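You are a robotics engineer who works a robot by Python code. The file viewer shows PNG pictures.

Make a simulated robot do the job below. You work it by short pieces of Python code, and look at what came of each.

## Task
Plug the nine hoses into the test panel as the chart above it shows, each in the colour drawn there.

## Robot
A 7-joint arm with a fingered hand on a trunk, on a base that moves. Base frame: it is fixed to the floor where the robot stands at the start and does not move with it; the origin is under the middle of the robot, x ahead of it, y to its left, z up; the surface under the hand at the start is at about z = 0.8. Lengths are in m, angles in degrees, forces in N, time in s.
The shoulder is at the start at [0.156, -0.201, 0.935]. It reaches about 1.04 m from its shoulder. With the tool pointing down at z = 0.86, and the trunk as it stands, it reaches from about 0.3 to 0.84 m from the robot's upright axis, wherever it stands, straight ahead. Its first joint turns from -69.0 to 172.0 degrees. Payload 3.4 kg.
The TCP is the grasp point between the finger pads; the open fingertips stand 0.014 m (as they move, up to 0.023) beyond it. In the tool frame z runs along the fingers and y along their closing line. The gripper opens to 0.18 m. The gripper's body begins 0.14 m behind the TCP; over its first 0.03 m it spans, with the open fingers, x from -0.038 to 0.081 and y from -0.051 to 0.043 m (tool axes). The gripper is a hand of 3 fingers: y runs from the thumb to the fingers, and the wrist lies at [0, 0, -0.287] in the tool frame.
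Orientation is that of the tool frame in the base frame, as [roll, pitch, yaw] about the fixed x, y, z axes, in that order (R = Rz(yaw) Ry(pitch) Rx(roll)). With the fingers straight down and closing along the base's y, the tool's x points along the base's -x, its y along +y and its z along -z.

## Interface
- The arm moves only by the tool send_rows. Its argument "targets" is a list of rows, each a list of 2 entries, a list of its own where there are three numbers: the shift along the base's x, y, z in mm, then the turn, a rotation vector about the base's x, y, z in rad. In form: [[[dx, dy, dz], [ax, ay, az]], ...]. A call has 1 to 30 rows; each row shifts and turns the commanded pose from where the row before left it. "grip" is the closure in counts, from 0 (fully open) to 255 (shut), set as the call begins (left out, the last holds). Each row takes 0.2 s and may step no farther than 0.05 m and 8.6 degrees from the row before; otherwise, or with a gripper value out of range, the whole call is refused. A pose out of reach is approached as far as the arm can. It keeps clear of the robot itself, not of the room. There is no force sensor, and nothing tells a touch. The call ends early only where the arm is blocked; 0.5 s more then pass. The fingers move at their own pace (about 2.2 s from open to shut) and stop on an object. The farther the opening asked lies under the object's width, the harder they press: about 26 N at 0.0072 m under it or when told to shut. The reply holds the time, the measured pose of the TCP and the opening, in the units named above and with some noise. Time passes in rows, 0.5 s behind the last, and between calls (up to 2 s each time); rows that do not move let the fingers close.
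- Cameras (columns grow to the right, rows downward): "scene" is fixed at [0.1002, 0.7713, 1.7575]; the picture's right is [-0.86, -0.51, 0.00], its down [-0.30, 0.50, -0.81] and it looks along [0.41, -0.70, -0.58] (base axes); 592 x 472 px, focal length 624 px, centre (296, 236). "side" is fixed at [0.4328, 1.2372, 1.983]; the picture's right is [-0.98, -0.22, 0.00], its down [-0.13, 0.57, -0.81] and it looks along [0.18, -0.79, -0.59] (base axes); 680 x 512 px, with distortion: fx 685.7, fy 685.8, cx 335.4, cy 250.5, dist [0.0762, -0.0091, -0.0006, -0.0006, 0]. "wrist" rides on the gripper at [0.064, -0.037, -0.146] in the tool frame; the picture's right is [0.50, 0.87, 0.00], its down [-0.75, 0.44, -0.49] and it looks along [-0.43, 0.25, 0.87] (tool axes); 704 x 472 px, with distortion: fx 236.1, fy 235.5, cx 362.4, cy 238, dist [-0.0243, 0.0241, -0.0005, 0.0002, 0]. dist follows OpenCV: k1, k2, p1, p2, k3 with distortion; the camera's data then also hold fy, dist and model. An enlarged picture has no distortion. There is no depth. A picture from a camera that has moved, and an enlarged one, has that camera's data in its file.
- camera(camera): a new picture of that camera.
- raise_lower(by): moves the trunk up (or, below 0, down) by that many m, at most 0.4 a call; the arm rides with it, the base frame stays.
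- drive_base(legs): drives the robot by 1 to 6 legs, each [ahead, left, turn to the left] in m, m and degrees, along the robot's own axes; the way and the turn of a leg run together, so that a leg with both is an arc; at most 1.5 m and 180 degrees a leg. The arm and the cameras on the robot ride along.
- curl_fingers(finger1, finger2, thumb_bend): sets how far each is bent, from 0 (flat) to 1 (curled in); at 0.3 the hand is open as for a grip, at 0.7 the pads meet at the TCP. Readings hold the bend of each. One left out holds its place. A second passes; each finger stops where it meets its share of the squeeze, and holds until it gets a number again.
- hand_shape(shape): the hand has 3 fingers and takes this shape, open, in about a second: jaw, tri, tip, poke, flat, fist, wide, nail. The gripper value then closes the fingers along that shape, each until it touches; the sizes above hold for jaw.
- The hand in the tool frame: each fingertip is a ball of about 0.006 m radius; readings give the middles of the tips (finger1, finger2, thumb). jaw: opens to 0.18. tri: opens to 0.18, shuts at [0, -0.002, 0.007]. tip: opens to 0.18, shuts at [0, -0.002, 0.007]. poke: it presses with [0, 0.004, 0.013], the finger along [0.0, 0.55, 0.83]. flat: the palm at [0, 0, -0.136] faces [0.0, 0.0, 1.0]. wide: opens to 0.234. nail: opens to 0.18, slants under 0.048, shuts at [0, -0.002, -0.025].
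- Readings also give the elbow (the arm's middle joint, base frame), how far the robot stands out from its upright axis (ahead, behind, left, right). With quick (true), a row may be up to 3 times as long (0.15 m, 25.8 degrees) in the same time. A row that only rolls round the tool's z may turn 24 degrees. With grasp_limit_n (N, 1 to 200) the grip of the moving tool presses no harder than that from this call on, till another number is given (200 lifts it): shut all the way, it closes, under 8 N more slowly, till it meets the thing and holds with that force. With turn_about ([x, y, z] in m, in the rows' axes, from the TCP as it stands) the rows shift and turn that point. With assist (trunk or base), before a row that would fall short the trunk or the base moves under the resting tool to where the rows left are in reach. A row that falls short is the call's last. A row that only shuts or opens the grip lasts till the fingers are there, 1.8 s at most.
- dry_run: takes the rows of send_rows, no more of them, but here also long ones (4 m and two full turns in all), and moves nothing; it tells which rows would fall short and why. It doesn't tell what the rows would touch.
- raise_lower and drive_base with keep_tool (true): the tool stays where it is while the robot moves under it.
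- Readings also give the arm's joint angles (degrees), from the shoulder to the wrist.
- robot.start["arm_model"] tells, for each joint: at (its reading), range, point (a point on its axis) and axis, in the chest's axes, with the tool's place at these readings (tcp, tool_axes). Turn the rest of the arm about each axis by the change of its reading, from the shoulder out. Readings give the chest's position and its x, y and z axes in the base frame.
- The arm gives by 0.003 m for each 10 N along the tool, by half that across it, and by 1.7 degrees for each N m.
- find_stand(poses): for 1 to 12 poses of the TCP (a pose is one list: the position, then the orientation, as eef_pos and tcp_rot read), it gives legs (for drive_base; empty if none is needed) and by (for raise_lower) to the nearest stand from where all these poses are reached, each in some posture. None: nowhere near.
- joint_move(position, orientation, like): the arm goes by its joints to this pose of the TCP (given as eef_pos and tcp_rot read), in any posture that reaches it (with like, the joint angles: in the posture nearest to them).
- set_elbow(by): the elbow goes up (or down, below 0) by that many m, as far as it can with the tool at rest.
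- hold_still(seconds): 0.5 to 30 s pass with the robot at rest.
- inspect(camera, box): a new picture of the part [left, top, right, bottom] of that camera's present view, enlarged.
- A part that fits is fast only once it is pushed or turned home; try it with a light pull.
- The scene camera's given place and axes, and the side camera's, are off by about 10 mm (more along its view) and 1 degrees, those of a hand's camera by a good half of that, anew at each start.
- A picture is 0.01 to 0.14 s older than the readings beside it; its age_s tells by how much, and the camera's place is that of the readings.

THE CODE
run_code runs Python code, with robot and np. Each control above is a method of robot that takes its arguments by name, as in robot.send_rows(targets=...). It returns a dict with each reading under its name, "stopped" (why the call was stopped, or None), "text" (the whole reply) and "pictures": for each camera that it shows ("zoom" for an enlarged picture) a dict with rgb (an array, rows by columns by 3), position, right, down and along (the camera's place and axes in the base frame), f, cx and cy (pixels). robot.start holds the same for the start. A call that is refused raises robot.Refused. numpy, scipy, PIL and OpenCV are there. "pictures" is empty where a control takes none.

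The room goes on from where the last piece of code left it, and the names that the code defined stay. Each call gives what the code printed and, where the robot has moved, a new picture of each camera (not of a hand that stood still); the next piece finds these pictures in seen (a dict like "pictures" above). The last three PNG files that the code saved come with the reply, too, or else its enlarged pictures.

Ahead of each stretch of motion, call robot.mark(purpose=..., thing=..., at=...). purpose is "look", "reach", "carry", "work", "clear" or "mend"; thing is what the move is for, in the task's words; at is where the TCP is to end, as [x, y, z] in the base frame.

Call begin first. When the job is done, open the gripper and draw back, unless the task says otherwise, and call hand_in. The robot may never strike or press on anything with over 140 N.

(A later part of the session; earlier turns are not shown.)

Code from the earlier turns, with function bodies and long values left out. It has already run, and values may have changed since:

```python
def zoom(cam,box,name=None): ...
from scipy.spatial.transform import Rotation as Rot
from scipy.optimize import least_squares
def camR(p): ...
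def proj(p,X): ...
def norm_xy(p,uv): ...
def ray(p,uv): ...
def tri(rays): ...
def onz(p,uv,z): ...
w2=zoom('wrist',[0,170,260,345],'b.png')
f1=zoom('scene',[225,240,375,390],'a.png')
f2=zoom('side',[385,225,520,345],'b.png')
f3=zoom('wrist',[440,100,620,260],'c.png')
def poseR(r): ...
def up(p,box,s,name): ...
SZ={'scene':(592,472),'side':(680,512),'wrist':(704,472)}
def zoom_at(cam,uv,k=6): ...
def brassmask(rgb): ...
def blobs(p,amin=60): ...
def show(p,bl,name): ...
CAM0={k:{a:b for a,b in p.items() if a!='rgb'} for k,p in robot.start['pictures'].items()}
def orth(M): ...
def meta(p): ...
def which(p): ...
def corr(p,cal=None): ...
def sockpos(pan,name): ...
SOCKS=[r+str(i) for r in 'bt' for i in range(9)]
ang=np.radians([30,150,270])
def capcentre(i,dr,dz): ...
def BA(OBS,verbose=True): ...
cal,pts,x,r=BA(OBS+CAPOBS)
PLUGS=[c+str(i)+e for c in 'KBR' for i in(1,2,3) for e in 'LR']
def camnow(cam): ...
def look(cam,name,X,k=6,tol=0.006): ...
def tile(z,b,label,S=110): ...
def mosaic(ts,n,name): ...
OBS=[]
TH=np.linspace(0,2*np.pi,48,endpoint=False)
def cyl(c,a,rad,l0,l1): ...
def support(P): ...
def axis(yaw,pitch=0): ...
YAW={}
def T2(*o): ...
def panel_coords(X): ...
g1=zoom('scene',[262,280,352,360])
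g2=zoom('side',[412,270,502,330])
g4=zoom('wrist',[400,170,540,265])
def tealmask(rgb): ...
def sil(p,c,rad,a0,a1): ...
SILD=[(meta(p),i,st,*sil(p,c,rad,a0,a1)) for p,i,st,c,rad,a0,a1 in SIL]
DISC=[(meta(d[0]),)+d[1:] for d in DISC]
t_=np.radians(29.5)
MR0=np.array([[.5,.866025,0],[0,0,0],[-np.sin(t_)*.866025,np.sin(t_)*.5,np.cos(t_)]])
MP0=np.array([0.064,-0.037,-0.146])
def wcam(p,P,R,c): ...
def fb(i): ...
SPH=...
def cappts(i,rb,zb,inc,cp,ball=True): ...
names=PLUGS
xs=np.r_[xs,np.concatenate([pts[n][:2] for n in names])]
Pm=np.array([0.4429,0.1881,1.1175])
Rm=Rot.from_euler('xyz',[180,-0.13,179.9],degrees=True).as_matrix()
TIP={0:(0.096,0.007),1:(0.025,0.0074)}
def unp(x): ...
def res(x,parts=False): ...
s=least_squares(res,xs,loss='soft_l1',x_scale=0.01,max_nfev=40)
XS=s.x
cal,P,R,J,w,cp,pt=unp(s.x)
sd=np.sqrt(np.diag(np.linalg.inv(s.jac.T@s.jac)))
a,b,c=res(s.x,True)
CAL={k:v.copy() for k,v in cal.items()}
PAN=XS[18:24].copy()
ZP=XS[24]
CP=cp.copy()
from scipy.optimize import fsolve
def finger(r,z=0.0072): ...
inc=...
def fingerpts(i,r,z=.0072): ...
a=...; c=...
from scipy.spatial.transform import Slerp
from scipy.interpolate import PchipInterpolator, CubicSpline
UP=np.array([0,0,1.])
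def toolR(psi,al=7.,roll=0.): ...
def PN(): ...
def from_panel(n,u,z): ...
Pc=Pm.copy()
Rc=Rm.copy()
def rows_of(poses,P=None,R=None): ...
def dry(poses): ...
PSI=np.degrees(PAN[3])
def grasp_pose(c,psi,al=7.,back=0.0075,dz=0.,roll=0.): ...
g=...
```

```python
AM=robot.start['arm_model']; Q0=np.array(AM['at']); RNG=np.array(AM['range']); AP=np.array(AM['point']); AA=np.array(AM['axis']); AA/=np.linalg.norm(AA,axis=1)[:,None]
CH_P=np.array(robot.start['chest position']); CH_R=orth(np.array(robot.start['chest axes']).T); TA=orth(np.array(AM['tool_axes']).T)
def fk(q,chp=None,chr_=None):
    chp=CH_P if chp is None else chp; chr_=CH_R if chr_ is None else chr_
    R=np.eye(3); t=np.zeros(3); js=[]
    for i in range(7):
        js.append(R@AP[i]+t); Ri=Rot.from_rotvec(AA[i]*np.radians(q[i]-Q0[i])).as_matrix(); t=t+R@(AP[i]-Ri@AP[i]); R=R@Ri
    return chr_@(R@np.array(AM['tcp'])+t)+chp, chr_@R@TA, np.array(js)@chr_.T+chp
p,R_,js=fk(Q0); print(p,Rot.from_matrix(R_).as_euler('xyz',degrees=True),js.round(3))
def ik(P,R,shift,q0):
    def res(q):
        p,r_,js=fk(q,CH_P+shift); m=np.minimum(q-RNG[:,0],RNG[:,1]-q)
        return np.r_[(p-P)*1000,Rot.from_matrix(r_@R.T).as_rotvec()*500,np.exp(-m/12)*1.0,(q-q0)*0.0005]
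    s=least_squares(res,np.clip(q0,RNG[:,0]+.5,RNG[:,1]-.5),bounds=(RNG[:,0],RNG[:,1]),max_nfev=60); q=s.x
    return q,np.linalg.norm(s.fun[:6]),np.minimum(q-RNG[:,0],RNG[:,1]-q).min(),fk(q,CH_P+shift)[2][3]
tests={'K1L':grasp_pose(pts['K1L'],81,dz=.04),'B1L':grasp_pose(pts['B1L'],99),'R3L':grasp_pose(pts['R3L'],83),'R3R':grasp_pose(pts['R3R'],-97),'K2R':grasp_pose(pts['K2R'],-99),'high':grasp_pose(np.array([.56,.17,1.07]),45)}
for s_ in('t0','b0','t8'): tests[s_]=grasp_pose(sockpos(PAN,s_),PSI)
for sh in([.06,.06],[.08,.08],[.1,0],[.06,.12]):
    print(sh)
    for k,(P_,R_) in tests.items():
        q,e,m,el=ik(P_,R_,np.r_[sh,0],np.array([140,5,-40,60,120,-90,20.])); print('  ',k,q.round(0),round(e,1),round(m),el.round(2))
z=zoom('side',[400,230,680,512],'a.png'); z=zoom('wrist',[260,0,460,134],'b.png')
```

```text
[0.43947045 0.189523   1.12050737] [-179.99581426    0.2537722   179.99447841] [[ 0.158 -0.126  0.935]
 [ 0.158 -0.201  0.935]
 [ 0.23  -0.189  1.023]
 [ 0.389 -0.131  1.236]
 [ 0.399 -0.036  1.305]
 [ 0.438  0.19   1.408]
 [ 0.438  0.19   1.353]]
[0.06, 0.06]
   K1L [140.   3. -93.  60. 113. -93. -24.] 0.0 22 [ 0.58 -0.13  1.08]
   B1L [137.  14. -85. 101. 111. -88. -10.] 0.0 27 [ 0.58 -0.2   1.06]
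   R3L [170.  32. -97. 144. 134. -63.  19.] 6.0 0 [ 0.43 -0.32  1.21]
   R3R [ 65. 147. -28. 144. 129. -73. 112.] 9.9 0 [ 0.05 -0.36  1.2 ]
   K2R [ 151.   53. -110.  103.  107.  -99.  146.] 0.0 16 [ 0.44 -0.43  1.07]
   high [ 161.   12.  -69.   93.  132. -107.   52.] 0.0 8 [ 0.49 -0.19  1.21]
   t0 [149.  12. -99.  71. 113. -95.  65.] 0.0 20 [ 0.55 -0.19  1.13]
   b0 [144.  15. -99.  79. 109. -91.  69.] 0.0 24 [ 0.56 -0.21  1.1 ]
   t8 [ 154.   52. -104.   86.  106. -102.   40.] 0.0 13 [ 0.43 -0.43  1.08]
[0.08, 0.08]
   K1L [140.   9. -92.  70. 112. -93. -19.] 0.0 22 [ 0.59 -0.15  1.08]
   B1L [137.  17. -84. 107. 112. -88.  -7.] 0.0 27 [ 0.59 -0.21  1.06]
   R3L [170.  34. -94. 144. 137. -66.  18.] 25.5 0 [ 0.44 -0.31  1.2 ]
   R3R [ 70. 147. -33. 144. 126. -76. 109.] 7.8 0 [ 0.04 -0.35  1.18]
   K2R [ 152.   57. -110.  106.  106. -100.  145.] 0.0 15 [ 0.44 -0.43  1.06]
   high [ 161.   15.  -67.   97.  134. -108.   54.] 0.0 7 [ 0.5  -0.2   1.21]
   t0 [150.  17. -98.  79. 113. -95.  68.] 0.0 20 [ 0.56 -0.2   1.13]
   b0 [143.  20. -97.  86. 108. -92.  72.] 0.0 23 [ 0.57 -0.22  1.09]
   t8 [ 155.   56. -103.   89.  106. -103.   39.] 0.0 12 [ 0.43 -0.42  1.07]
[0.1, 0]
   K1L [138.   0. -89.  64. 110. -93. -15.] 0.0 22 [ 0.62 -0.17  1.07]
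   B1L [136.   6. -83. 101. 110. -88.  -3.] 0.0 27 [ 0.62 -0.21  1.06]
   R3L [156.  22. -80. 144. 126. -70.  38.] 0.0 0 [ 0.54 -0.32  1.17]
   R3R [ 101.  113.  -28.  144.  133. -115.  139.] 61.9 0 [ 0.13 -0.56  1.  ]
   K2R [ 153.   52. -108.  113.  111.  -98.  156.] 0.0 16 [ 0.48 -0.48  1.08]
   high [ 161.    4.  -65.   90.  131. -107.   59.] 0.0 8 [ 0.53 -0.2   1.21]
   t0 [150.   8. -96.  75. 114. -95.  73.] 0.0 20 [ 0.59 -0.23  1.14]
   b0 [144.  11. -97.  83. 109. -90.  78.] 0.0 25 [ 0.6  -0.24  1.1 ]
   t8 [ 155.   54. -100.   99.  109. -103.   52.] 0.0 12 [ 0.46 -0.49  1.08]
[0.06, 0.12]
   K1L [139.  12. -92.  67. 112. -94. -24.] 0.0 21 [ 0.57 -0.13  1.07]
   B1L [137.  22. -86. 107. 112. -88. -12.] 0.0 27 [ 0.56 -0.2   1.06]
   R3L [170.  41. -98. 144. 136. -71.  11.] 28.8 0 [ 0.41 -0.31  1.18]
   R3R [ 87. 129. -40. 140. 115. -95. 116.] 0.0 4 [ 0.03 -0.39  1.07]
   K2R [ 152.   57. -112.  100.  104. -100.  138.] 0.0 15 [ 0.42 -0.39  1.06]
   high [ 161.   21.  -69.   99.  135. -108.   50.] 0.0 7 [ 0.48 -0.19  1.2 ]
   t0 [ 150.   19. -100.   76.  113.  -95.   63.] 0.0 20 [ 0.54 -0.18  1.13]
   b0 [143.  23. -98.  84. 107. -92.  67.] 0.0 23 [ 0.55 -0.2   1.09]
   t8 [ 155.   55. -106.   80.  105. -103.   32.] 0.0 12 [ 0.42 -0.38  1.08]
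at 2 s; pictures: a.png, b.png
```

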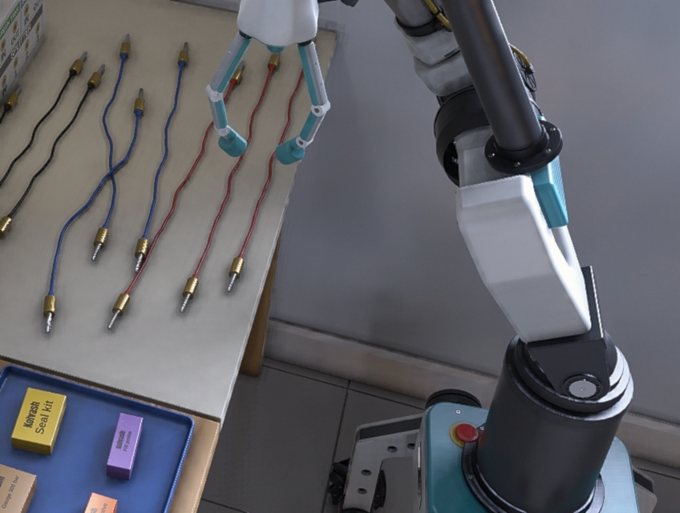

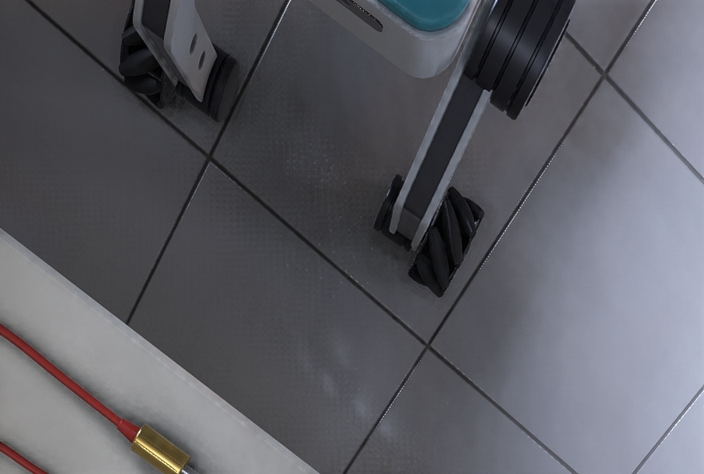

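```python
zs=z0=zoom('side',[400,230,680,512])
for uv in[(268,345),(420,385),(680,455)]: print('wall foot',onz(corr(zs),uv,0.0).round(3))
for uv in[(262,375)]: print('table leg',onz(corr(zs),uv,0.0).round(3))
for uv in[(335,30),(220,420),(0,358)]: print('table edge',onz(corr(zs),uv,0.8).round(3))
tests['R3L0']=grasp_pose(pts['R3L'],83,al=0); tests['R1R']=grasp_pose(pts['R1R'],-99); tests['B2R']=grasp_pose(pts['B2R'],-86); tests['B3R']=grasp_pose(pts['B3R'],-89); tests.pop('R3R')
for sh in([.03,.07],[.04,.05],[.05,.09],[.02,.11]):
    print(sh)
    for k,(P_,R_) in tests.items():
        q,e,m,el=ik(P_,R_,np.r_[sh,0],np.array([140,5,-40,60,120,-90,20.])); print('  ',k,q.round(0),round(e,1),round(m),el.round(2))
```

```text
wall foot [ 0.383 -0.514  0.   ]
wall foot [ 0.086 -0.48   0.   ]
wall foot [-0.38  -0.423  0.   ]
table leg [ 0.388 -0.436  0.   ]
table edge [ 0.354 -0.487  0.8  ]
table edge [0.448 0.315 0.8  ]
table edge [0.712 0.285 0.8  ]
[0.03, 0.07]
   K1L [138.  -1. -94.  48. 112. -95. -31.] 0.0 20 [ 0.55 -0.09  1.07]
   B1L [137.  14. -87.  96. 111. -88. -15.] 0.0 27 [ 0.55 -0.19  1.06]
   R3L [148.  36. -81. 143. 123. -80.  25.] 0.0 1 [ 0.47 -0.33  1.1 ]
   K2R [ 150.   50. -112.   96.  107.  -98.  141.] 0.0 17 [ 0.42 -0.4   1.07]
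   high [ 161.   13.  -72.   90.  131. -107.   47.] 0.0 8 [ 0.46 -0.19  1.21]
   t0 [ 148.    9. -100.   62.  113.  -96.   59.] 0.0 19 [ 0.52 -0.16  1.12]
   b0 [141.  13. -98.  71. 106. -92.  64.] 0.0 23 [ 0.54 -0.19  1.09]
   t8 [ 153.   48. -106.   78.  106. -100.   35.] 0.0 15 [ 0.42 -0.4   1.09]
   R3L0 [146.  30. -79. 139. 125. -87.  28.] 0.0 5 [ 0.49 -0.3   1.11]
   R1R [ 157.   82.  -97.  138.  115. -113.  158.] 0.0 2 [ 0.25 -0.51  0.98]
   B2R [ 153.   65. -109.  109.  103. -102.  128.] 0.0 13 [ 0.35 -0.47  1.04]
   B3R [ 156.   76. -104.  125.  106. -109.  138.] 0.0 6 [ 0.29 -0.5   1.  ]
[0.04, 0.05]
   K1L [138.  -2. -92.  49. 111. -95. -28.] 0.0 20 [ 0.56 -0.11  1.07]
   B1L [138.  11. -88.  96. 112. -87. -13.] 0.0 28 [ 0.56 -0.2   1.07]
   R3L [148.  33. -80. 143. 123. -79.  28.] 0.0 1 [ 0.49 -0.33  1.11]
   K2R [ 151.   49. -111.   99.  107.  -98.  145.] 0.0 17 [ 0.43 -0.42  1.07]
   high [ 161.   11.  -71.   89.  131. -107.   49.] 0.0 8 [ 0.47 -0.19  1.21]
   t0 [147.   8. -98.  64. 112. -96.  62.] 0.0 19 [ 0.53 -0.17  1.12]
   b0 [142.  12. -98.  72. 107. -92.  67.] 0.0 23 [ 0.55 -0.2   1.09]
   t8 [ 153.   49. -105.   82.  107. -101.   39.] 0.0 14 [ 0.43 -0.42  1.09]
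   R3L0 [146.  26. -78. 139. 125. -86.  31.] 0.0 5 [ 0.51 -0.29  1.11]
   R1R [ 157.   81.  -96.  141.  118. -112.  162.] 0.0 3 [ 0.27 -0.53  0.99]
   B2R [ 153.   64. -108.  112.  104. -102.  132.] 0.0 13 [ 0.36 -0.48  1.04]
   B3R [ 156.   75. -103.  128.  108. -108.  142.] 0.0 7 [ 0.3  -0.52  1.01]
[0.05, 0.09]
   K1L [139.   6. -93.  60. 112. -94. -26.] 0.0 21 [ 0.57 -0.12  1.07]
   B1L [137.  18. -86. 103. 112. -89. -12.] 0.0 26 [ 0.56 -0.2   1.06]
   R3L [170.  37. -99. 144. 134. -66.  14.] 12.4 0 [ 0.41 -0.31  1.19]
   K2R [ 151.   54. -111.  100.  106.  -99.  141.] 0.0 16 [ 0.42 -0.4   1.06]
   high [ 161.   16.  -70.   95.  133. -108.   49.] 0.0 7 [ 0.47 -0.19  1.2 ]
   t0 [ 149.   14. -100.   71.  113.  -95.   62.] 0.0 20 [ 0.54 -0.18  1.13]
   b0 [142.  18. -98.  79. 107. -92.  67.] 0.0 23 [ 0.55 -0.2   1.09]
   t8 [ 154.   52. -105.   81.  106. -102.   35.] 0.0 13 [ 0.42 -0.4   1.08]
   R3L0 [148.  33. -78. 143. 128. -86.  28.] 0.0 1 [ 0.5  -0.3   1.11]
   R1R [ 170.   87. -109.  140.  115. -115.  155.] 2.1 0 [ 0.25 -0.49  0.97]
   B2R [ 154.   69. -108.  112.  102. -104.  127.] 0.0 11 [ 0.35 -0.46  1.03]
   B3R [ 156.   80. -103.  127.  106. -111.  136.] 0.0 4 [ 0.29 -0.48  0.99]
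[0.02, 0.11]
   K1L [139.   3. -96.  49. 113. -95. -34.] 0.0 20 [ 0.54 -0.08  1.07]
   B1L [138.  19. -89.  99. 113. -88. -18.] 0.0 27 [ 0.53 -0.18  1.07]
   R3L [ 170.   41. -103.  144.  131.  -67.   10.] 0.7 0 [ 0.37 -0.32  1.18]
   K2R [ 150.   51. -113.   91.  105.  -98.  135.] 0.0 17 [ 0.41 -0.37  1.07]
   high [ 161.   18.  -73.   93.  132. -108.   44.] 0.0 7 [ 0.44 -0.18  1.2 ]
   t0 [ 147.   12. -101.   63.  112.  -96.   56.] 0.0 19 [ 0.51 -0.14  1.12]
   b0 [ 142.   16. -100.   72.  107.  -91.   61.] 0.0 24 [ 0.52 -0.17  1.09]
   t8 [ 153.   48. -108.   71.  106. -100.   28.] 0.0 15 [ 0.41 -0.35  1.09]
   R3L0 [147.  37. -81. 141. 126. -88.  22.] 0.0 3 [ 0.46 -0.3   1.1 ]
   R1R [ 159.   85. -101.  134.  111. -115.  150.] 0.0 0 [ 0.23 -0.47  0.97]
   B2R [ 153.   66. -110.  104.  101. -103.  122.] 0.0 12 [ 0.33 -0.43  1.03]
   B3R [ 156.   78. -106.  120.  103. -110.  131.] 0.0 5 [ 0.27 -0.46  1.  ]
at 2 s; pictures: 153_zoom.png
```

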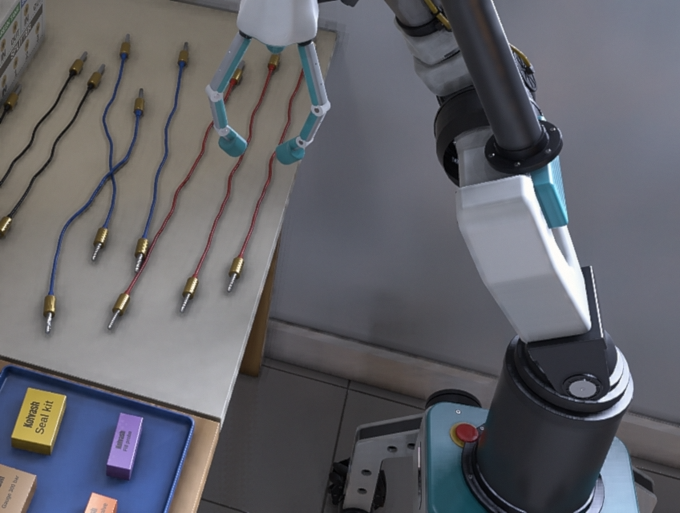

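```python
tests['R2L']=grasp_pose(pts['R2L'],83,al=3); tests['R3Rd']=grasp_pose(np.array([.52,-.29,ZP]),-130); tests['t8hi']=grasp_pose(sockpos(PAN,'t8')-PN()[0]*.06,PSI,dz=.04)
for sh in([.02,.17],[.025,.21],[.04,.2],[-.04,.2]):
    print(sh)
    for k,(P_,R_) in tests.items():
        q,e,m,el=ik(P_,R_,np.r_[sh,0],np.array([140,15,-80,80,120,-90,40.])); print('  ',k,q.round(0),round(e,1),round(m),el.round(2))
def pose6(P,R): return [*np.round(P,4).tolist(),*Rot.from_matrix(R).as_euler('xyz',degrees=True).round(2).tolist()]
print(robot.find_stand(poses=[pose6(*tests[k]) for k in('K1L','B1L','K2R','t0','t8','B2R','B3R','R1R','R2L','R3L0')])['text'])
z=zoom('wrist',[330,60,470,200],'a.png')
```

```text
[0.02, 0.17]
   K1L [141.  11. -99.  56. 115. -93. -35.] 0.0 22 [ 0.53 -0.07  1.08]
   B1L [141.  27. -92. 104. 115. -87. -22.] 0.0 28 [ 0.51 -0.17  1.07]
   R3L [ 170.   51. -104.  144.  132.  -75.    3.] 15.5 0 [ 0.35 -0.31  1.14]
   K2R [ 151.   54. -114.   87.  103.  -99.  128.] 0.0 16 [ 0.39 -0.33  1.06]
   high [ 162.   26.  -74.   97.  134. -109.   41.] 0.0 6 [ 0.43 -0.17  1.19]
   t0 [ 149.   19. -104.   67.  113.  -95.   53.] 0.0 20 [ 0.5  -0.13  1.13]
   b0 [ 144.   23. -104.   75.  109.  -90.   57.] 0.0 25 [ 0.51 -0.15  1.09]
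   t8 [ 153.   48. -111.   62.  105. -100.   19.] 0.0 15 [ 0.41 -0.3   1.09]
   R3L0 [ 170.   45. -103.  144.  133.  -78.    7.] 2.5 0 [ 0.36 -0.28  1.16]
   R1R [ 170.   89. -116.  129.  104. -115.  140.] 19.6 0 [ 0.21 -0.41  0.96]
   B2R [ 153.   69. -111.   99.   98. -103.  113.] 0.0 12 [ 0.32 -0.38  1.02]
   B3R [ 155.   81. -106.  115.   98. -111.  122.] 0.0 4 [ 0.25 -0.41  0.98]
   R2L [145.  42. -84. 137. 121. -89.  14.] 0.0 7 [ 0.45 -0.26  1.08]
   R3Rd [ 170.   82. -118.  123.  109. -114.  172.] 0.9 0 [ 0.24 -0.41  0.99]
   t8hi [ 159.   55. -107.   75.  105. -107.   25.] 0.0 8 [ 0.37 -0.33  1.09]
[0.025, 0.21]
   K1L [141.  17. -99.  62. 115. -93. -36.] 0.0 22 [ 0.53 -0.07  1.08]
   B1L [141.  32. -92. 107. 115. -87. -24.] 0.0 28 [ 0.5  -0.17  1.07]
   R3L [ 170.   58. -104.  144.  132.  -81.   -2.] 24.1 0 [ 0.33 -0.3   1.11]
   K2R [ 151.   56. -115.   84.  101.  -99.  123.] 0.0 16 [ 0.39 -0.3   1.05]
   high [ 163.   32.  -75.  100.  135. -110.   39.] 0.0 5 [ 0.42 -0.17  1.19]
   t0 [ 150.   24. -104.   70.  112.  -95.   51.] 0.0 20 [ 0.49 -0.12  1.12]
   b0 [ 145.   27. -104.   78.  108.  -91.   55.] 0.0 24 [ 0.5  -0.14  1.09]
   t8 [ 153.   48. -112.   56.  105. -100.   12.] 0.0 15 [ 0.42 -0.26  1.09]
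   R3L0 [ 170.   52. -104.  144.  133.  -83.    2.] 14.8 0 [ 0.35 -0.27  1.14]
   R1R [ 57. 109. -12. 125. 109. -99. 128.] 0.0 16 [ 0.15 -0.36  1.05]
   B2R [ 153.   71. -111.   95.   96. -104.  108.] 0.0 11 [ 0.32 -0.34  1.02]
   B3R [ 155.   84. -105.  111.   95. -112.  116.] 0.0 3 [ 0.25 -0.37  0.97]
   R2L [146.  48. -84. 139. 122. -90.  10.] 0.0 5 [ 0.43 -0.26  1.07]
   R3Rd [ 170.   85. -118.  120.  105. -115.  166.] 9.1 0 [ 0.23 -0.37  0.98]
   t8hi [ 160.   56. -108.   70.  103. -107.   19.] 0.0 8 [ 0.37 -0.29  1.09]
[0.04, 0.2]
   K1L [141.  18. -98.  67. 115. -93. -32.] 0.0 22 [ 0.54 -0.09  1.08]
   B1L [141.  32. -91. 110. 115. -87. -21.] 0.0 28 [ 0.51 -0.18  1.07]
   R3L [ 170.   56. -102.  144.  134.  -81.   -0.] 33.4 0 [ 0.35 -0.3   1.12]
   K2R [ 152.   59. -114.   89.  101. -100.  126.] 0.0 15 [ 0.39 -0.31  1.05]
   high [ 163.   31.  -73.  102.  136. -110.   42.] 0.0 5 [ 0.43 -0.17  1.19]
   t0 [ 150.   25. -103.   75.  112.  -96.   55.] 0.0 19 [ 0.51 -0.14  1.12]
   b0 [ 145.   29. -103.   82.  108.  -91.   58.] 0.0 24 [ 0.51 -0.16  1.09]
   t8 [ 154.   52. -110.   63.  104. -101.   17.] 0.0 14 [ 0.41 -0.28  1.08]
   R3L0 [ 170.   50. -101.  144.  135.  -83.    4.] 22.8 0 [ 0.37 -0.28  1.15]
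   R1R [ 55. 118. -14. 128. 113. -90. 126.] 0.0 16 [ 0.15 -0.34  1.1 ]
   B2R [ 154.   73. -110.   99.   96. -105.  110.] 0.0 10 [ 0.32 -0.36  1.01]
   B3R [ 154.   86. -103.  115.   96. -114.  118.] 0.0 1 [ 0.25 -0.38  0.97]
   R2L [147.  47. -83. 141. 124. -89.  13.] 0.0 3 [ 0.45 -0.26  1.08]
   R3Rd [ 170.   86. -118.  123.  106. -115.  169.] 17.1 0 [ 0.24 -0.38  0.97]
   t8hi [ 160.   59. -107.   75.  103. -109.   23.] 0.0 6 [ 0.37 -0.31  1.08]
[-0.04, 0.2]
   K1L [ 132.   -4.  -77.   20.   90. -104.  -55.] 9.8 11 [0.48 0.05 1.04]
   B1L [140.  25. -95.  93. 115. -88. -32.] 0.0 27 [ 0.45 -0.14  1.07]
   R3L [144.  57. -84. 140. 121. -90.   2.] 0.0 4 [ 0.32 -0.31  1.04]
   K2R [ 147.   44. -118.   66.  105.  -96.  116.] 0.0 19 [ 0.38 -0.25  1.07]
   high [ 162.   27.  -81.   90.  130. -109.   30.] 0.0 6 [ 0.37 -0.15  1.19]
   t0 [ 146.    8. -110.   39.  116.  -97.   35.] 0.0 18 [ 0.46 -0.02  1.11]
   b0 [ 140.   16. -103.   54.  107.  -92.   44.] 0.0 23 [ 0.47 -0.07  1.07]
   t8 [ 141.   29.  -94.   20.   90. -104.   -3.] 10.5 11 [ 0.44 -0.16  1.07]
   R3L0 [147.  51. -87. 138. 122. -94.   5.] 0.0 6 [ 0.35 -0.28  1.07]
   R1R [ 156.   84. -105.  117.  100. -114.  132.] 0.0 1 [ 0.18 -0.38  0.97]
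   B2R [ 150.   60. -114.   81.   98.  -99.  104.] 0.0 16 [ 0.31 -0.32  1.04]
   B3R [ 154.   74. -110.  101.   96. -106.  114.] 0.0 9 [ 0.23 -0.36  1.01]
   R2L [144.  44. -88. 129. 118. -90.   3.] 0.0 15 [ 0.38 -0.25  1.07]
   R3Rd [ 159.   76. -112.  111.  104. -111.  164.] 0.0 4 [ 0.22 -0.37  1.01]
   t8hi [ 156.   42. -116.   49.  109. -103.   10.] 0.0 12 [ 0.37 -0.24  1.11]
legs: [[0.15, 0.15, 0.0]]
by: 0.0
at 2 s; pictures: scene, wrist, side, a.png
```

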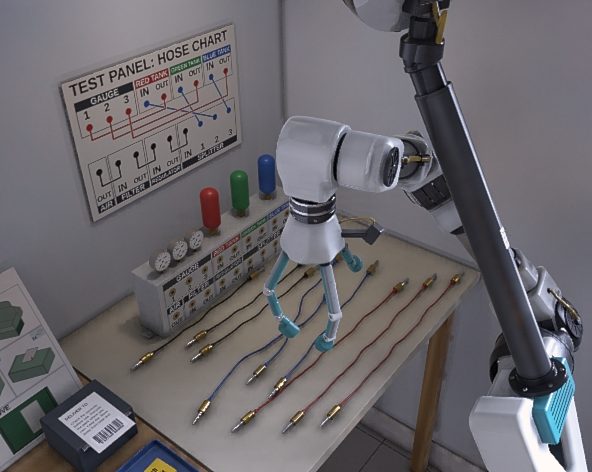

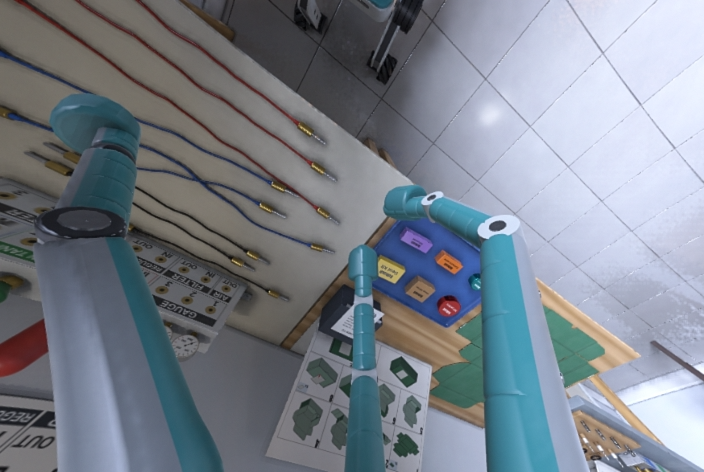

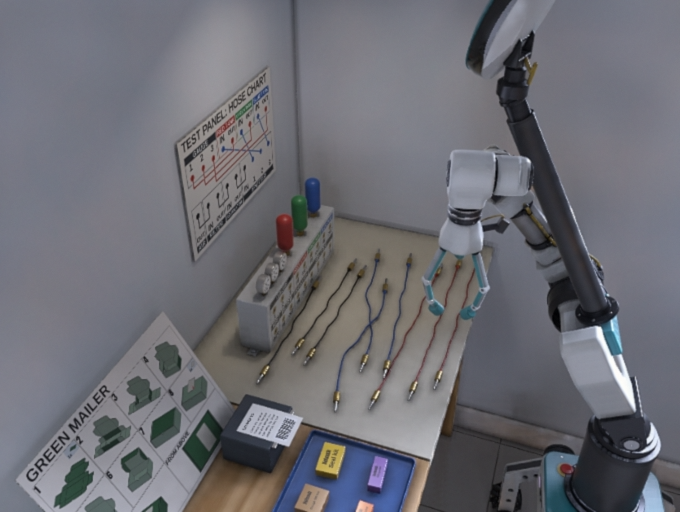

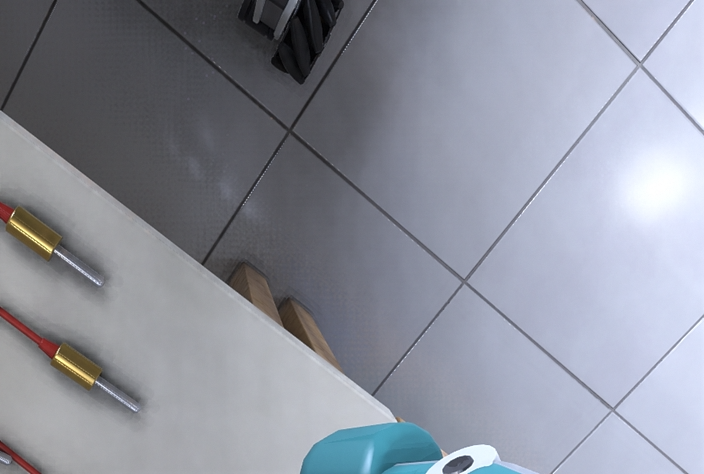

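```python
robot.mark(purpose='reach',thing='black hose plug',at=[0.852,0.144,0.818])
r=robot.drive_base(legs=[[0.02,0.18,0]])
print(r['text'])
```

```text
time_s: 4.4
eef_pos: [0.4623, 0.3694, 1.1183]
tcp_rot: [-179.9, -0.2, 179.9]
gripper_width: 0.1384
shape: fingers
bend: [0.62, 0.62, 0.05]
fingertips: [[0.0213, 0.013, 0.0074], [-0.0213, 0.0137, 0.0081], [-0.0005, -0.137, -0.0155]]
joint angles: [168.1, -6.3, -67.6, 69.2, 136.7, -115.2, 7.1]
elbow: [0.4062, 0.0468, 1.2367]
trunk travel left (down, up): [-0.05, 0.492]
robot x, y, heading: [0.0146, 0.1789, -0.2]
stands out: [0.514, 0.266, 0.264, 0.267]
chest position: [0.1626, 0.1778, 0.9417]
chest axes: [[0.8852, 0.0002, -0.4653], [0.0001, 1.0, 0.0006], [0.4653, -0.0006, 0.8852]]
at 4 s; pictures: scene, wrist, side
```

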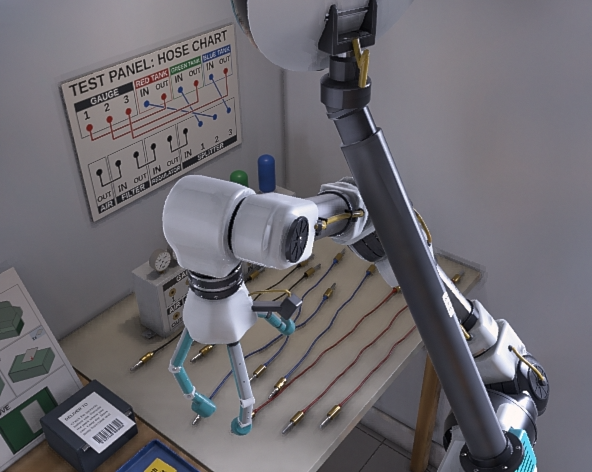

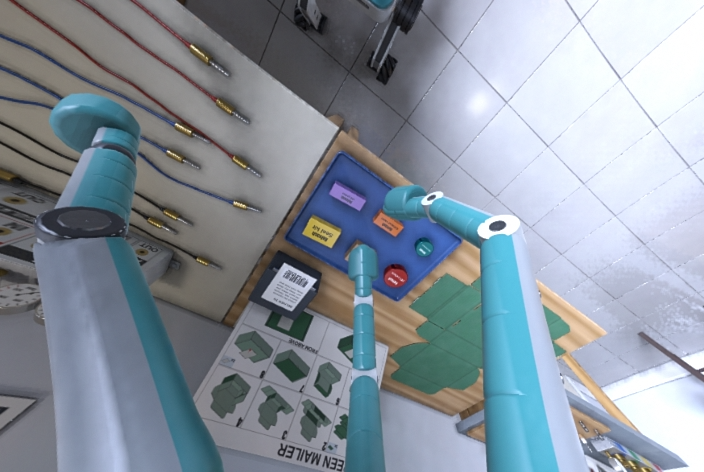

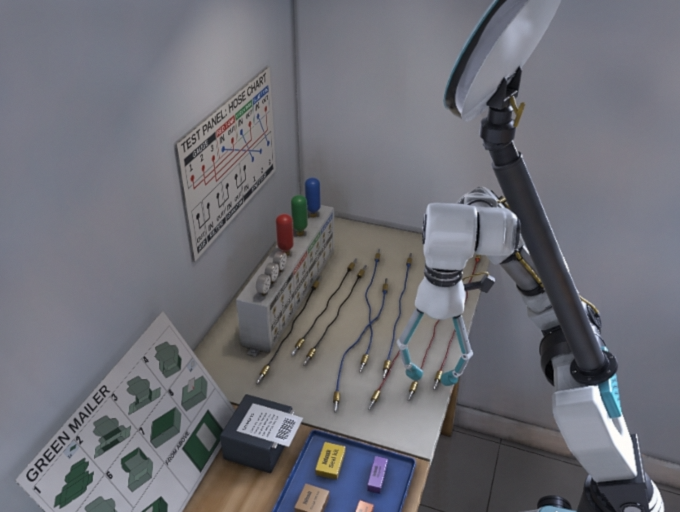

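```python
Pc=np.array([0.4615,0.3683,1.1178]); Rc=Rot.from_euler('xyz',[180.03,-0.15,179.9],degrees=True).as_matrix()
CH_P=np.array(r['chest position']); LAST=r
TABLE=ZP-0.007
def handspheres(r_=0.02):
    K,D,T,inc=finger(r_); S=[]
    def seg(a,b,rad,n=6): S.extend([np.r_[a+(b-a)*t,rad] for t in np.linspace(0,1,n)])
    for i in(0,1):
        er,et,ez=fb(i); f=lambda v:v[0]*er+v[1]*ez
        seg(f([.035,-.135]),f(K),.008); seg(f(K),f(D),.007); S.append(np.r_[f(K),.0105]); S.append(np.r_[f(D),.009]); S.append(np.r_[f(T),.0065])
        a=-np.sin(inc)*er+np.cos(inc)*ez; n=np.cos(inc)*er+np.sin(inc)*ez; seg(f(T)+.0053*n-.005*a,f(T)+.0053*n-.012*a,.012,2)
    seg(np.array([0,-.035,-.135]),np.array([0,-.137,-.0155]),.008,10); S.append(np.r_[0,-.137,-.023,.012])
    for a in np.linspace(0,6.28,12,endpoint=False):
        for z_ in(-.145,-.17): S.append(np.r_[.032*np.cos(a),.032*np.sin(a),z_,.01])
    seg(np.array([0,0,-.2]),np.array([0,0,-.3]),.05,3); S.append(np.r_[.07,-.04,-.157,.02])
    return np.array(S)
HS=handspheres()
def clearance(P,R,S=None):
    S=HS if S is None else S
    X=S[:,:3]@R.T+P; N,U=PN(); d=X-PAN[:3]; c=np.c_[d@N,d@U,d[:,2]]
    def box(lo,hi): return np.linalg.norm(np.maximum(0,np.maximum(np.array(lo)-c,c-np.array(hi))),axis=1)-S[:,3]
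    return min(box([0,-.037,-.05],[.08,.421,.107]).min(),box([.013,-.022,.1],[.05,.12,.165]).min(),box([.018,.145,.1],[.06,.385,.235]).min()),(X[:,2]-S[:,3]).min()-TABLE
def plan(wps,v=0.2,w=38.,acc=0.45,v0=0.02,v1=0.02):
    "smooth path from the commanded pose through waypoints, one pose per 0.2 s"
    Ps=np.array([Pc]+[p for p,_ in wps]); Rs=[Rc]+[q for _,q in wps]
    da=[np.degrees(Rot.from_matrix(b@a.T).magnitude()) for a,b in zip(Rs,Rs[1:])]
    d=np.maximum(np.maximum(np.linalg.norm(np.diff(Ps,axis=0),axis=1),np.array(da)*v/w),1e-5); s=np.r_[0,np.cumsum(d)]
    ss=np.linspace(0,s[-1],400); PP=PchipInterpolator(s,Ps)(ss); sl=Slerp(s,Rot.from_matrix(np.array(Rs))); RRs=sl(np.clip(ss,0,s[-1]))
    ds=np.maximum(np.linalg.norm(np.diff(PP,axis=0),axis=1),np.degrees((RRs[1:]*RRs[:-1].inv()).magnitude())*v/w); L=np.r_[0,np.cumsum(ds)]; m=(L[1:]+L[:-1])/2
    vv=np.minimum(v,np.minimum(np.sqrt(v0**2+2*acc*m),np.sqrt(v1**2+2*acc*0.6*(L[-1]-m)))); t=np.r_[0,np.cumsum(ds/vv)]
    n=max(1,int(np.ceil(t[-1]/0.2))); si=np.interp(np.linspace(0,t[-1],n+1)[1:],t,ss); si[-1]=s[-1]
    return list(zip(PchipInterpolator(s,Ps)(si),sl(np.clip(si,0,s[-1])).as_matrix()))
def line(P,R=None,n=3):
    R=Rc if R is None else R; sl=Slerp([0,1],Rot.from_matrix(np.array([Rc,R])))
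    return [(Pc+(P-Pc)*t,sl(t).as_matrix()) for t in np.linspace(0,1,n+1)[1:]]
def check(poses,S=None):
    c=np.array([clearance(*p,S) for p in poses]); print('rows',len(poses),'min clearance panel %.4f (row %d) table %.4f'%(c[:,0].min(),c[:,0].argmin(),c[:,1].min()))
    t=robot.dry_run(targets=rows_of(poses[::max(1,int(np.ceil(len(poses)/29)))]+[poses[-1]]))['text'].split('\n')[0]; print(t); return t.startswith('every')
def go(poses,**kw):
    global Pc,Rc,LAST
    for i in range(0,len(poses),30):
        part=poses[i:i+30]; r=robot.send_rows(targets=rows_of(part),**kw); LAST=r; Pc,Rc=part[-1][0].copy(),part[-1][1].copy()
        e=np.array(r['eef_pos'])-Pc; er=np.degrees(Rot.from_matrix(poseR(r)@Rc.T).as_rotvec())
        print('t',r['time_s'],'cmd',Pc.round(4),'err mm',(e*1000).round(1),'deg',er.round(1),'q',r['joint angles'],'elbow',r['elbow'],'stopped',r['stopped'])
        if r['stopped'] or np.linalg.norm(e)>0.008: print(r['text']); raise RuntimeError('did not arrive')
    return r
G=grasp_pose(pts['K1L'],80.5); G=(G[0],G[1])
ps=plan([(G[0]+np.array([-.07,.012,.075]),G[1]),(G[0]+np.array([-.002,0,.028]),G[1])])
if check(ps): go(ps)
```

```text
rows 16 min clearance panel 0.0121 (row 15) table 0.0284
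every row is in reach
t 8.0 cmd [0.8496 0.1437 0.8463] err mm [ 0.3 -0.9  0.1] deg [ 0. -0. -0.] q [133.9, 14.3, -85.0, 62.1, 103.4, -99.1, -30.0] elbow [0.5421, -0.089, 1.0443] stopped None
at 8 s; pictures: scene, wrist, side
```

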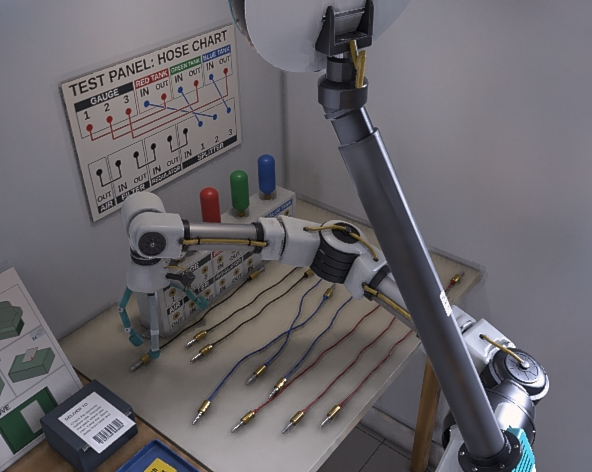

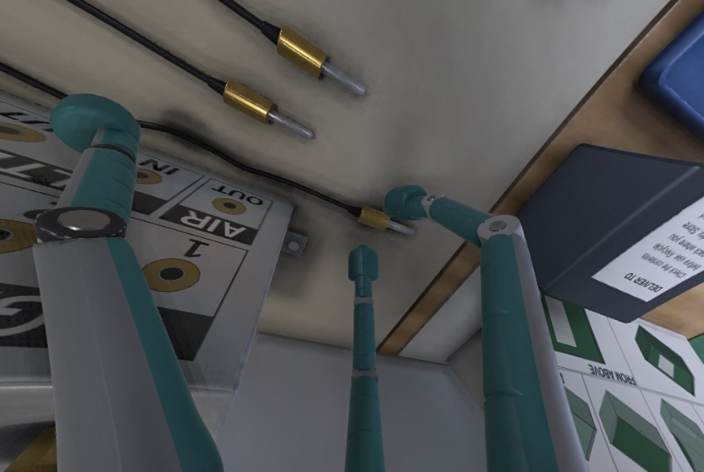

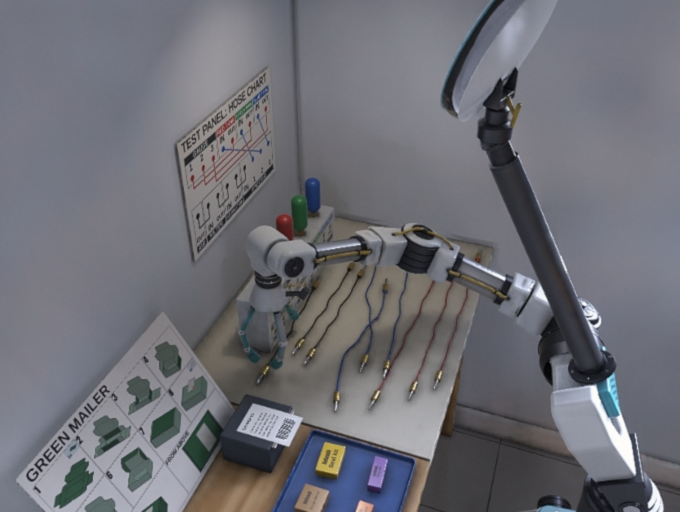

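```python
def WC(p,P=None,R=None): return wcam(p,Pc if P is None else P,Rc if R is None else R,CAL['wrist'])
def C(p): return WC(p) if which(p)=='wrist' else corr(p)
def look(cam,X,k=None,tol=0.007):
    p=C(CAM0[cam]) if cam!='wrist' else WC(CAM0['wrist'])
    d=(X-p['position'])@p['along']
    if d<0.03: return None
    uv=proj(p,X)[0]; W,H=SZ[cam]
    if not(4<uv[0]<W-4 and 4<uv[1]<H-4): return None
    if k is None: k=6 if cam!='wrist' else float(np.clip(d*30,2.5,6))
    z=zoom_at(cam,uv,k); q=C(z); u=proj(q,X)[0]
    bl=blobs(z)
    if not bl: return None
    b=min(bl,key=lambda b:np.linalg.norm(b['c']-u)); e=(b['c']-u)/z['f']*d
    if np.linalg.norm(e)>tol: return None
    b['e']=e; return z,b
ts=[]; D1={}
for n in['K1L','K2L','K3L','b0','b1','t0','b2','t1','b3']:
    o=look('wrist',pts[n])
    if o: D1[n]=o; ts.append(tile(*o,n,S=200)); print(n,(o[1]['e']*1000).round(1))
mosaic(ts,4,'a.png')
k1=zoom('scene',[105,290,200,375],'b.png'); k2=zoom('side',[215,305,325,390],'c.png')
```

```text
K1L [1.3 2.6]
K2L [0.4 2.5]
K3L [0.4 2.7]
b0 [1.6 2.6]
t0 [2.2 2.2]
at 8 s; pictures: a.png, b.png, c.png
```

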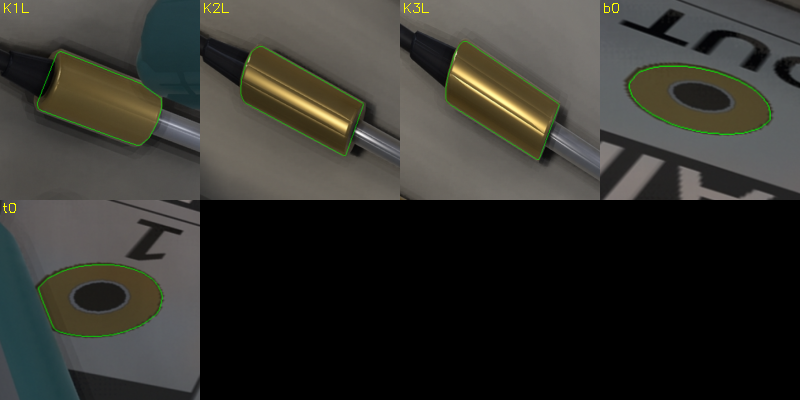

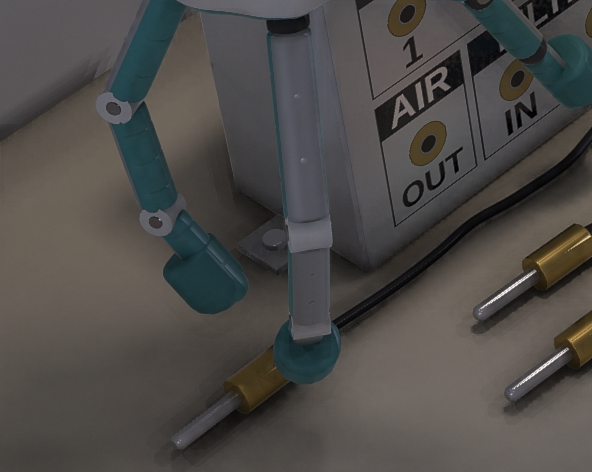

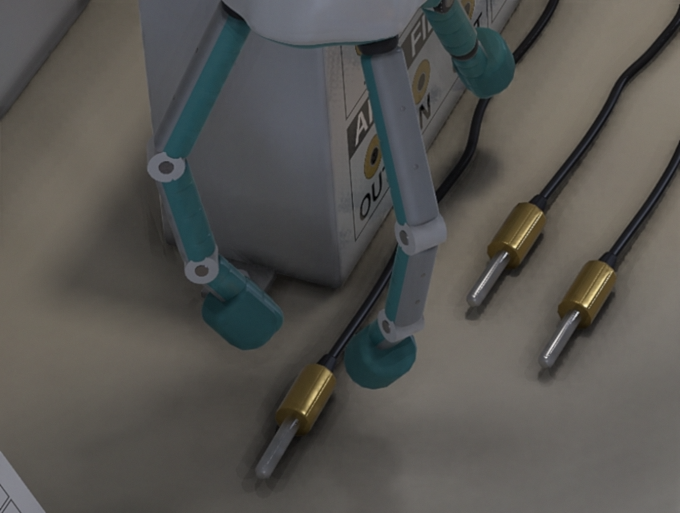

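```python
res1=res
ST=[]  # further stations: dict(P,R,obs,disc)
ST.append(dict(P=Pc.copy(),R=Rc.copy(),obs=[(n,meta(D1[n][0]),D1[n][1]['c'],0.0003 if n!='K1L' else 0.0006) for n in('K1L','K2L','K3L','b0')],
  disc=[(meta(k1),1,1,'k',-1,(113,108)),(meta(k1),1,1,'d',-1,(156,221)),(meta(k2),1,1,'k',-1,(166,168)),(meta(k2),1,1,'d',-1,(202,270)),(meta(k2),0,1,'k',1,(404,238)),(meta(k2),0,1,'d',1,(387,328))]))
N0=len(XS)
def resall(x):
    out=[res1(x[:N0])]; cal,P,R,J,w,cp,pt=unp(x[:N0])
    for k,S in enumerate(ST):
        v=x[N0+6*k:N0+6*k+6]; P=S['P']+v[:3]; R=Rot.from_rotvec(v[3:]).as_matrix()@S['R']; out+=[v[:3]/.0008,v[3:]/.002]
        Cq=lambda p: wcam(p,P,R,cal['wrist']) if which(p)=='wrist' else corr(p,cal)
        for n,p,uv,s in S['obs']:
            q=Cq(p); out.append((proj(q,pt[n])[0]-uv)/p['f']*((pt[n]-q['position'])@q['along'])/s)
        for p,i,st,j,sg,uv in S['disc']:
            er,et,ez=fb(i); X=P+R@(J[st,j][0]*er+J[st,j][1]*ez+sg*w[j]*et); q=Cq(p); out.append((proj(q,X)[0]-uv)/p['f']*((X-q['position'])@q['along'])/.0004)
    return np.concatenate(out)
def refit():
    global XS,XA,CAL,PAN,ZP,TABLE,PSI,CP
    x0=np.r_[XA,np.zeros(N0+6*len(ST)-len(XA))]
    s=least_squares(resall,x0,loss='soft_l1',x_scale=0.01,max_nfev=15); XA=s.x; XS=s.x[:N0]
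    cal,P,R,J,w,cp,pt=unp(XS); sd=np.sqrt(np.diag(np.linalg.inv(s.jac.T@s.jac)))
    CAL={k:v.copy() for k,v in cal.items()}; PAN=XS[18:24].copy(); ZP=XS[24]; TABLE=ZP-.007; PSI=np.degrees(PAN[3]); CP=cp.copy()
    for k in cal: print(k,(cal[k][:3]*1000).round(1),np.degrees(cal[k][3:]).round(2))
    print('panel',PAN.round(4),sd[18:24].round(4),'zp',ZP.round(4),'cap',(cp*1000).round(1))
    print('stations',(XS[25:28]*1000).round(1),[((XA[N0+6*k:N0+6*k+3]*1000).round(1),np.degrees(XA[N0+6*k+3:N0+6*k+6]).round(2)) for k in range(len(ST))]); print(s.fun[len(res1(XS)):].round(1))
    return pt
XA=XS.copy(); old=pts['K1L'].copy(); pts.update(refit()); print(old,pts['K1L'])
```

```text
scene [-4.9  3.4 -1.6] [ 0.64 -0.99  0.05]
side [-0.1  2.4 -4.5] [ 0.25 -0.43 -0.33]
wrist [ 1.1 -0.9 -2.9] [ 0.06 -0.26  1.05]
panel [ 0.8588  0.0562  0.8416 -0.1162  0.0481  0.066 ] [0.0009 0.0009 0.001  0.0024 0.0001 0.0002] zp 0.807 cap [ 11.7   5.5 -19.8   5.2   3.    8.2   6.5]
stations [0.3 0.2 0.1] [(array([-0.4, -0.3, -0. ]), array([ 0.13, -0.03, -0.08]))]
[-0.5 -0.4 -0.1  1.2 -0.2 -0.7 -0.9 -1.5  1.1  0.6  0.4  0.3 -0.1 -0.7
  0.1  0.  -0.4  1.1  0.  -0.6 -0.6  0.9  0.2  0.5 -0.1 -0. ]
[0.85416945 0.15908525 0.80761718] [0.85569883 0.16055885 0.80696111]
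at 8 s; pictures: none, as the robot has not moved
```

```python
G=grasp_pose(pts['K1L'],81.5,dz=0.0005); G=(G[0]+np.array([.0004,.0003,0]),G[1])
ps=plan([(G[0]+UP*.012,G[1]),G],v=0.06,v1=0.008,acc=0.2); print(len(ps))
r=go(ps); print(r['fingertips'],r['bend'])
def locate(names,verbose=True):
    O=[(n,look('wrist',pts[n])) for n in names]; O=[(n,o) for n,o in O if o]
    def f(v):
        P=Pc+v[:3]; R=Rot.from_rotvec(v[3:]).as_matrix()@Rc; out=[v[:3]/.003,v[3:]/.003]
        for n,(z,b) in O:
            q=WC(z,P,R); out.append((proj(q,pts[n])[0]-b['c'])/z['f']*((pts[n]-q['position'])@q['along'])/.0003)
        return np.concatenate(out)
    s=least_squares(f,np.zeros(6),loss='soft_l1',x_scale=.001)
    if verbose: print('hand off by',(s.x[:3]*1000).round(1),np.degrees(s.x[3:]).round(2),[n for n,_ in O],s.fun[6:].round(1))
    return Pc+s.x[:3],Rot.from_rotvec(s.x[3:]).as_matrix()@Rc
locate(['K2L','K3L','b0'])
zoom('wrist',[320,170,460,285],'a.png'); zoom('scene',[100,315,190,385],'b.png'); zoom('side',[220,330,320,400],'c.png');
```

```text
4
t 9.4 cmd [0.8538 0.1454 0.8182] err mm [0.4 1.1 0.9] deg [ 0.1  0.1 -0.2] q [132.4, 14.6, -86.8, 63.1, 103.2, -96.4, -30.9] elbow [0.5438, -0.0894, 1.0306] stopped None
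[[0.0213, 0.013, 0.0074], [-0.0213, 0.0137, 0.0081], [-0.0005, -0.137, -0.0155]] [0.62, 0.62, 0.05]
hand off by [-0.3  0.9 -0.5] [ 0.08 -0.04 -0.13] ['K2L', 'K3L', 'b0'] [ 1.   0.7  0.2 -0.2 -1.8 -0.4]
at 9 s; pictures: scene, wrist, side, a.png, b.png, c.png
```

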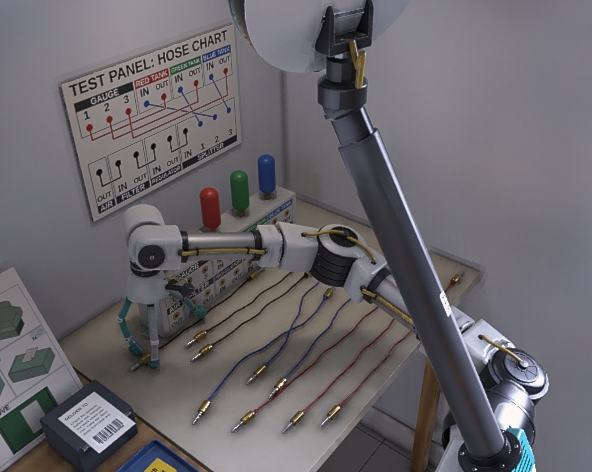

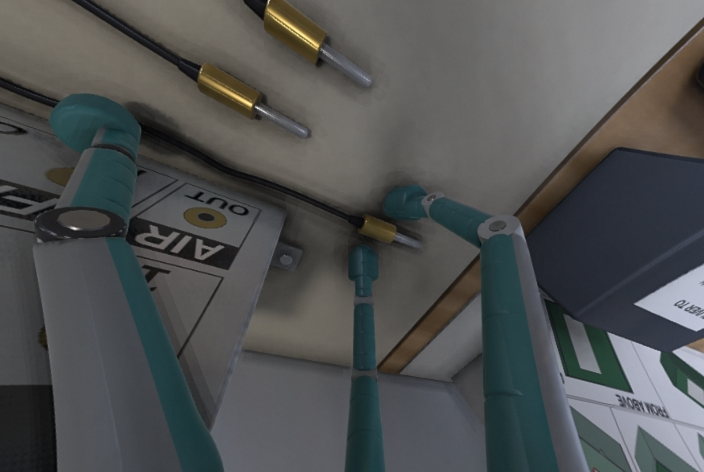

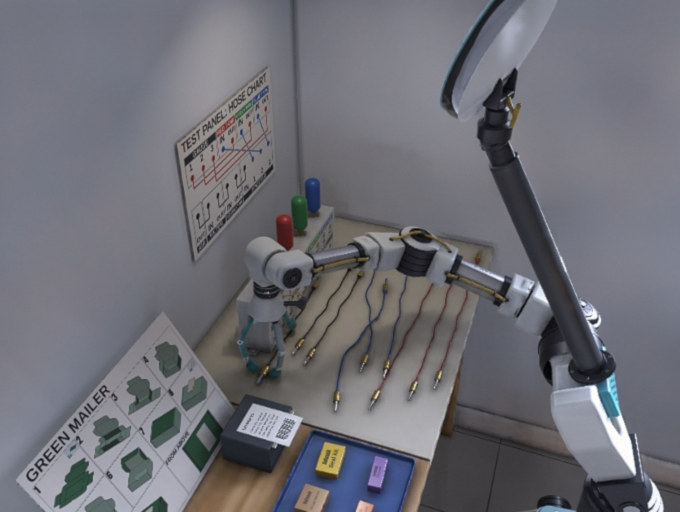

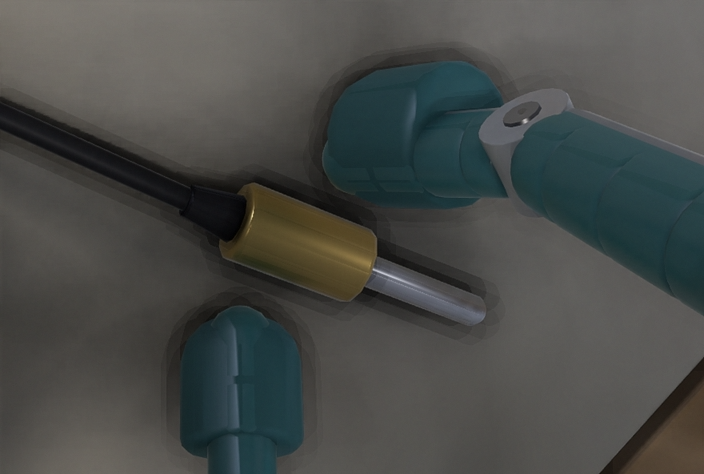

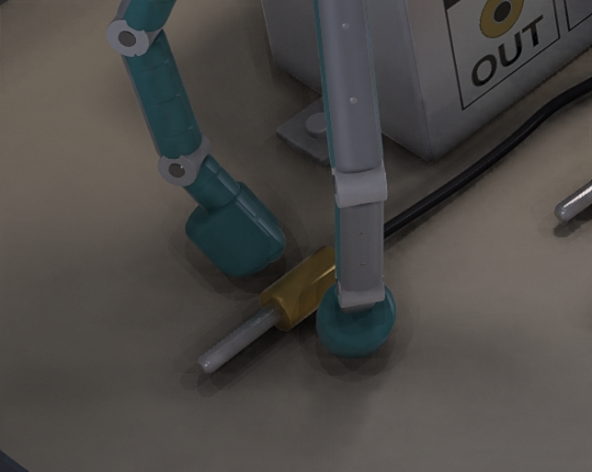

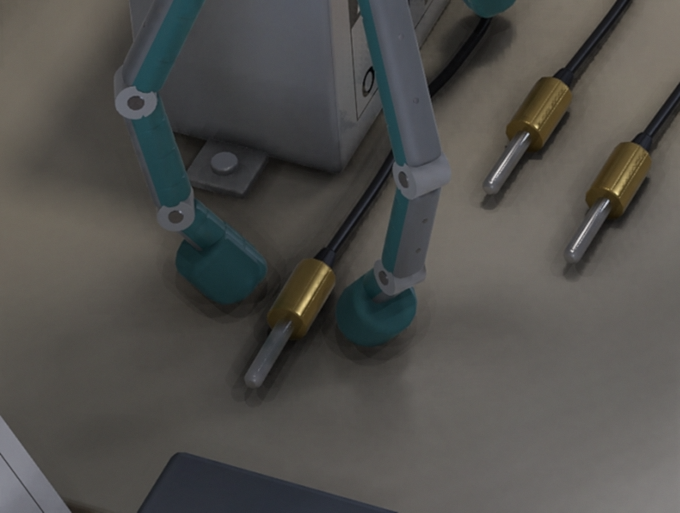

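```python
r=go(line(Pc-UP*.002,n=1)); print(r['fingertips'],r['bend'])
locate(['K2L','K3L','b0'])
zoom('wrist',[320,170,460,285],'a.png'); zoom('scene',[100,315,190,385],'b.png');
```

```text
t 10.3 cmd [0.8538 0.1454 0.8162] err mm [-0.8  0.5  1.1] deg [ 0.   0.1 -0.2] q [132.2, 14.8, -86.8, 63.4, 103.1, -96.3, -30.7] elbow [0.5414, -0.0907, 1.0329] stopped None
[[0.0213, 0.013, 0.0074], [-0.0213, 0.0137, 0.0081], [-0.0005, -0.137, -0.0155]] [0.62, 0.62, 0.05]
hand off by [-0.5  0.8 -0.3] [ 0.08 -0.04 -0.12] ['K2L', 'K3L', 'b0'] [ 1.   0.9  0.2 -0.3 -1.8 -0.4]
at 10 s; pictures: scene, wrist, side, a.png, b.png
```

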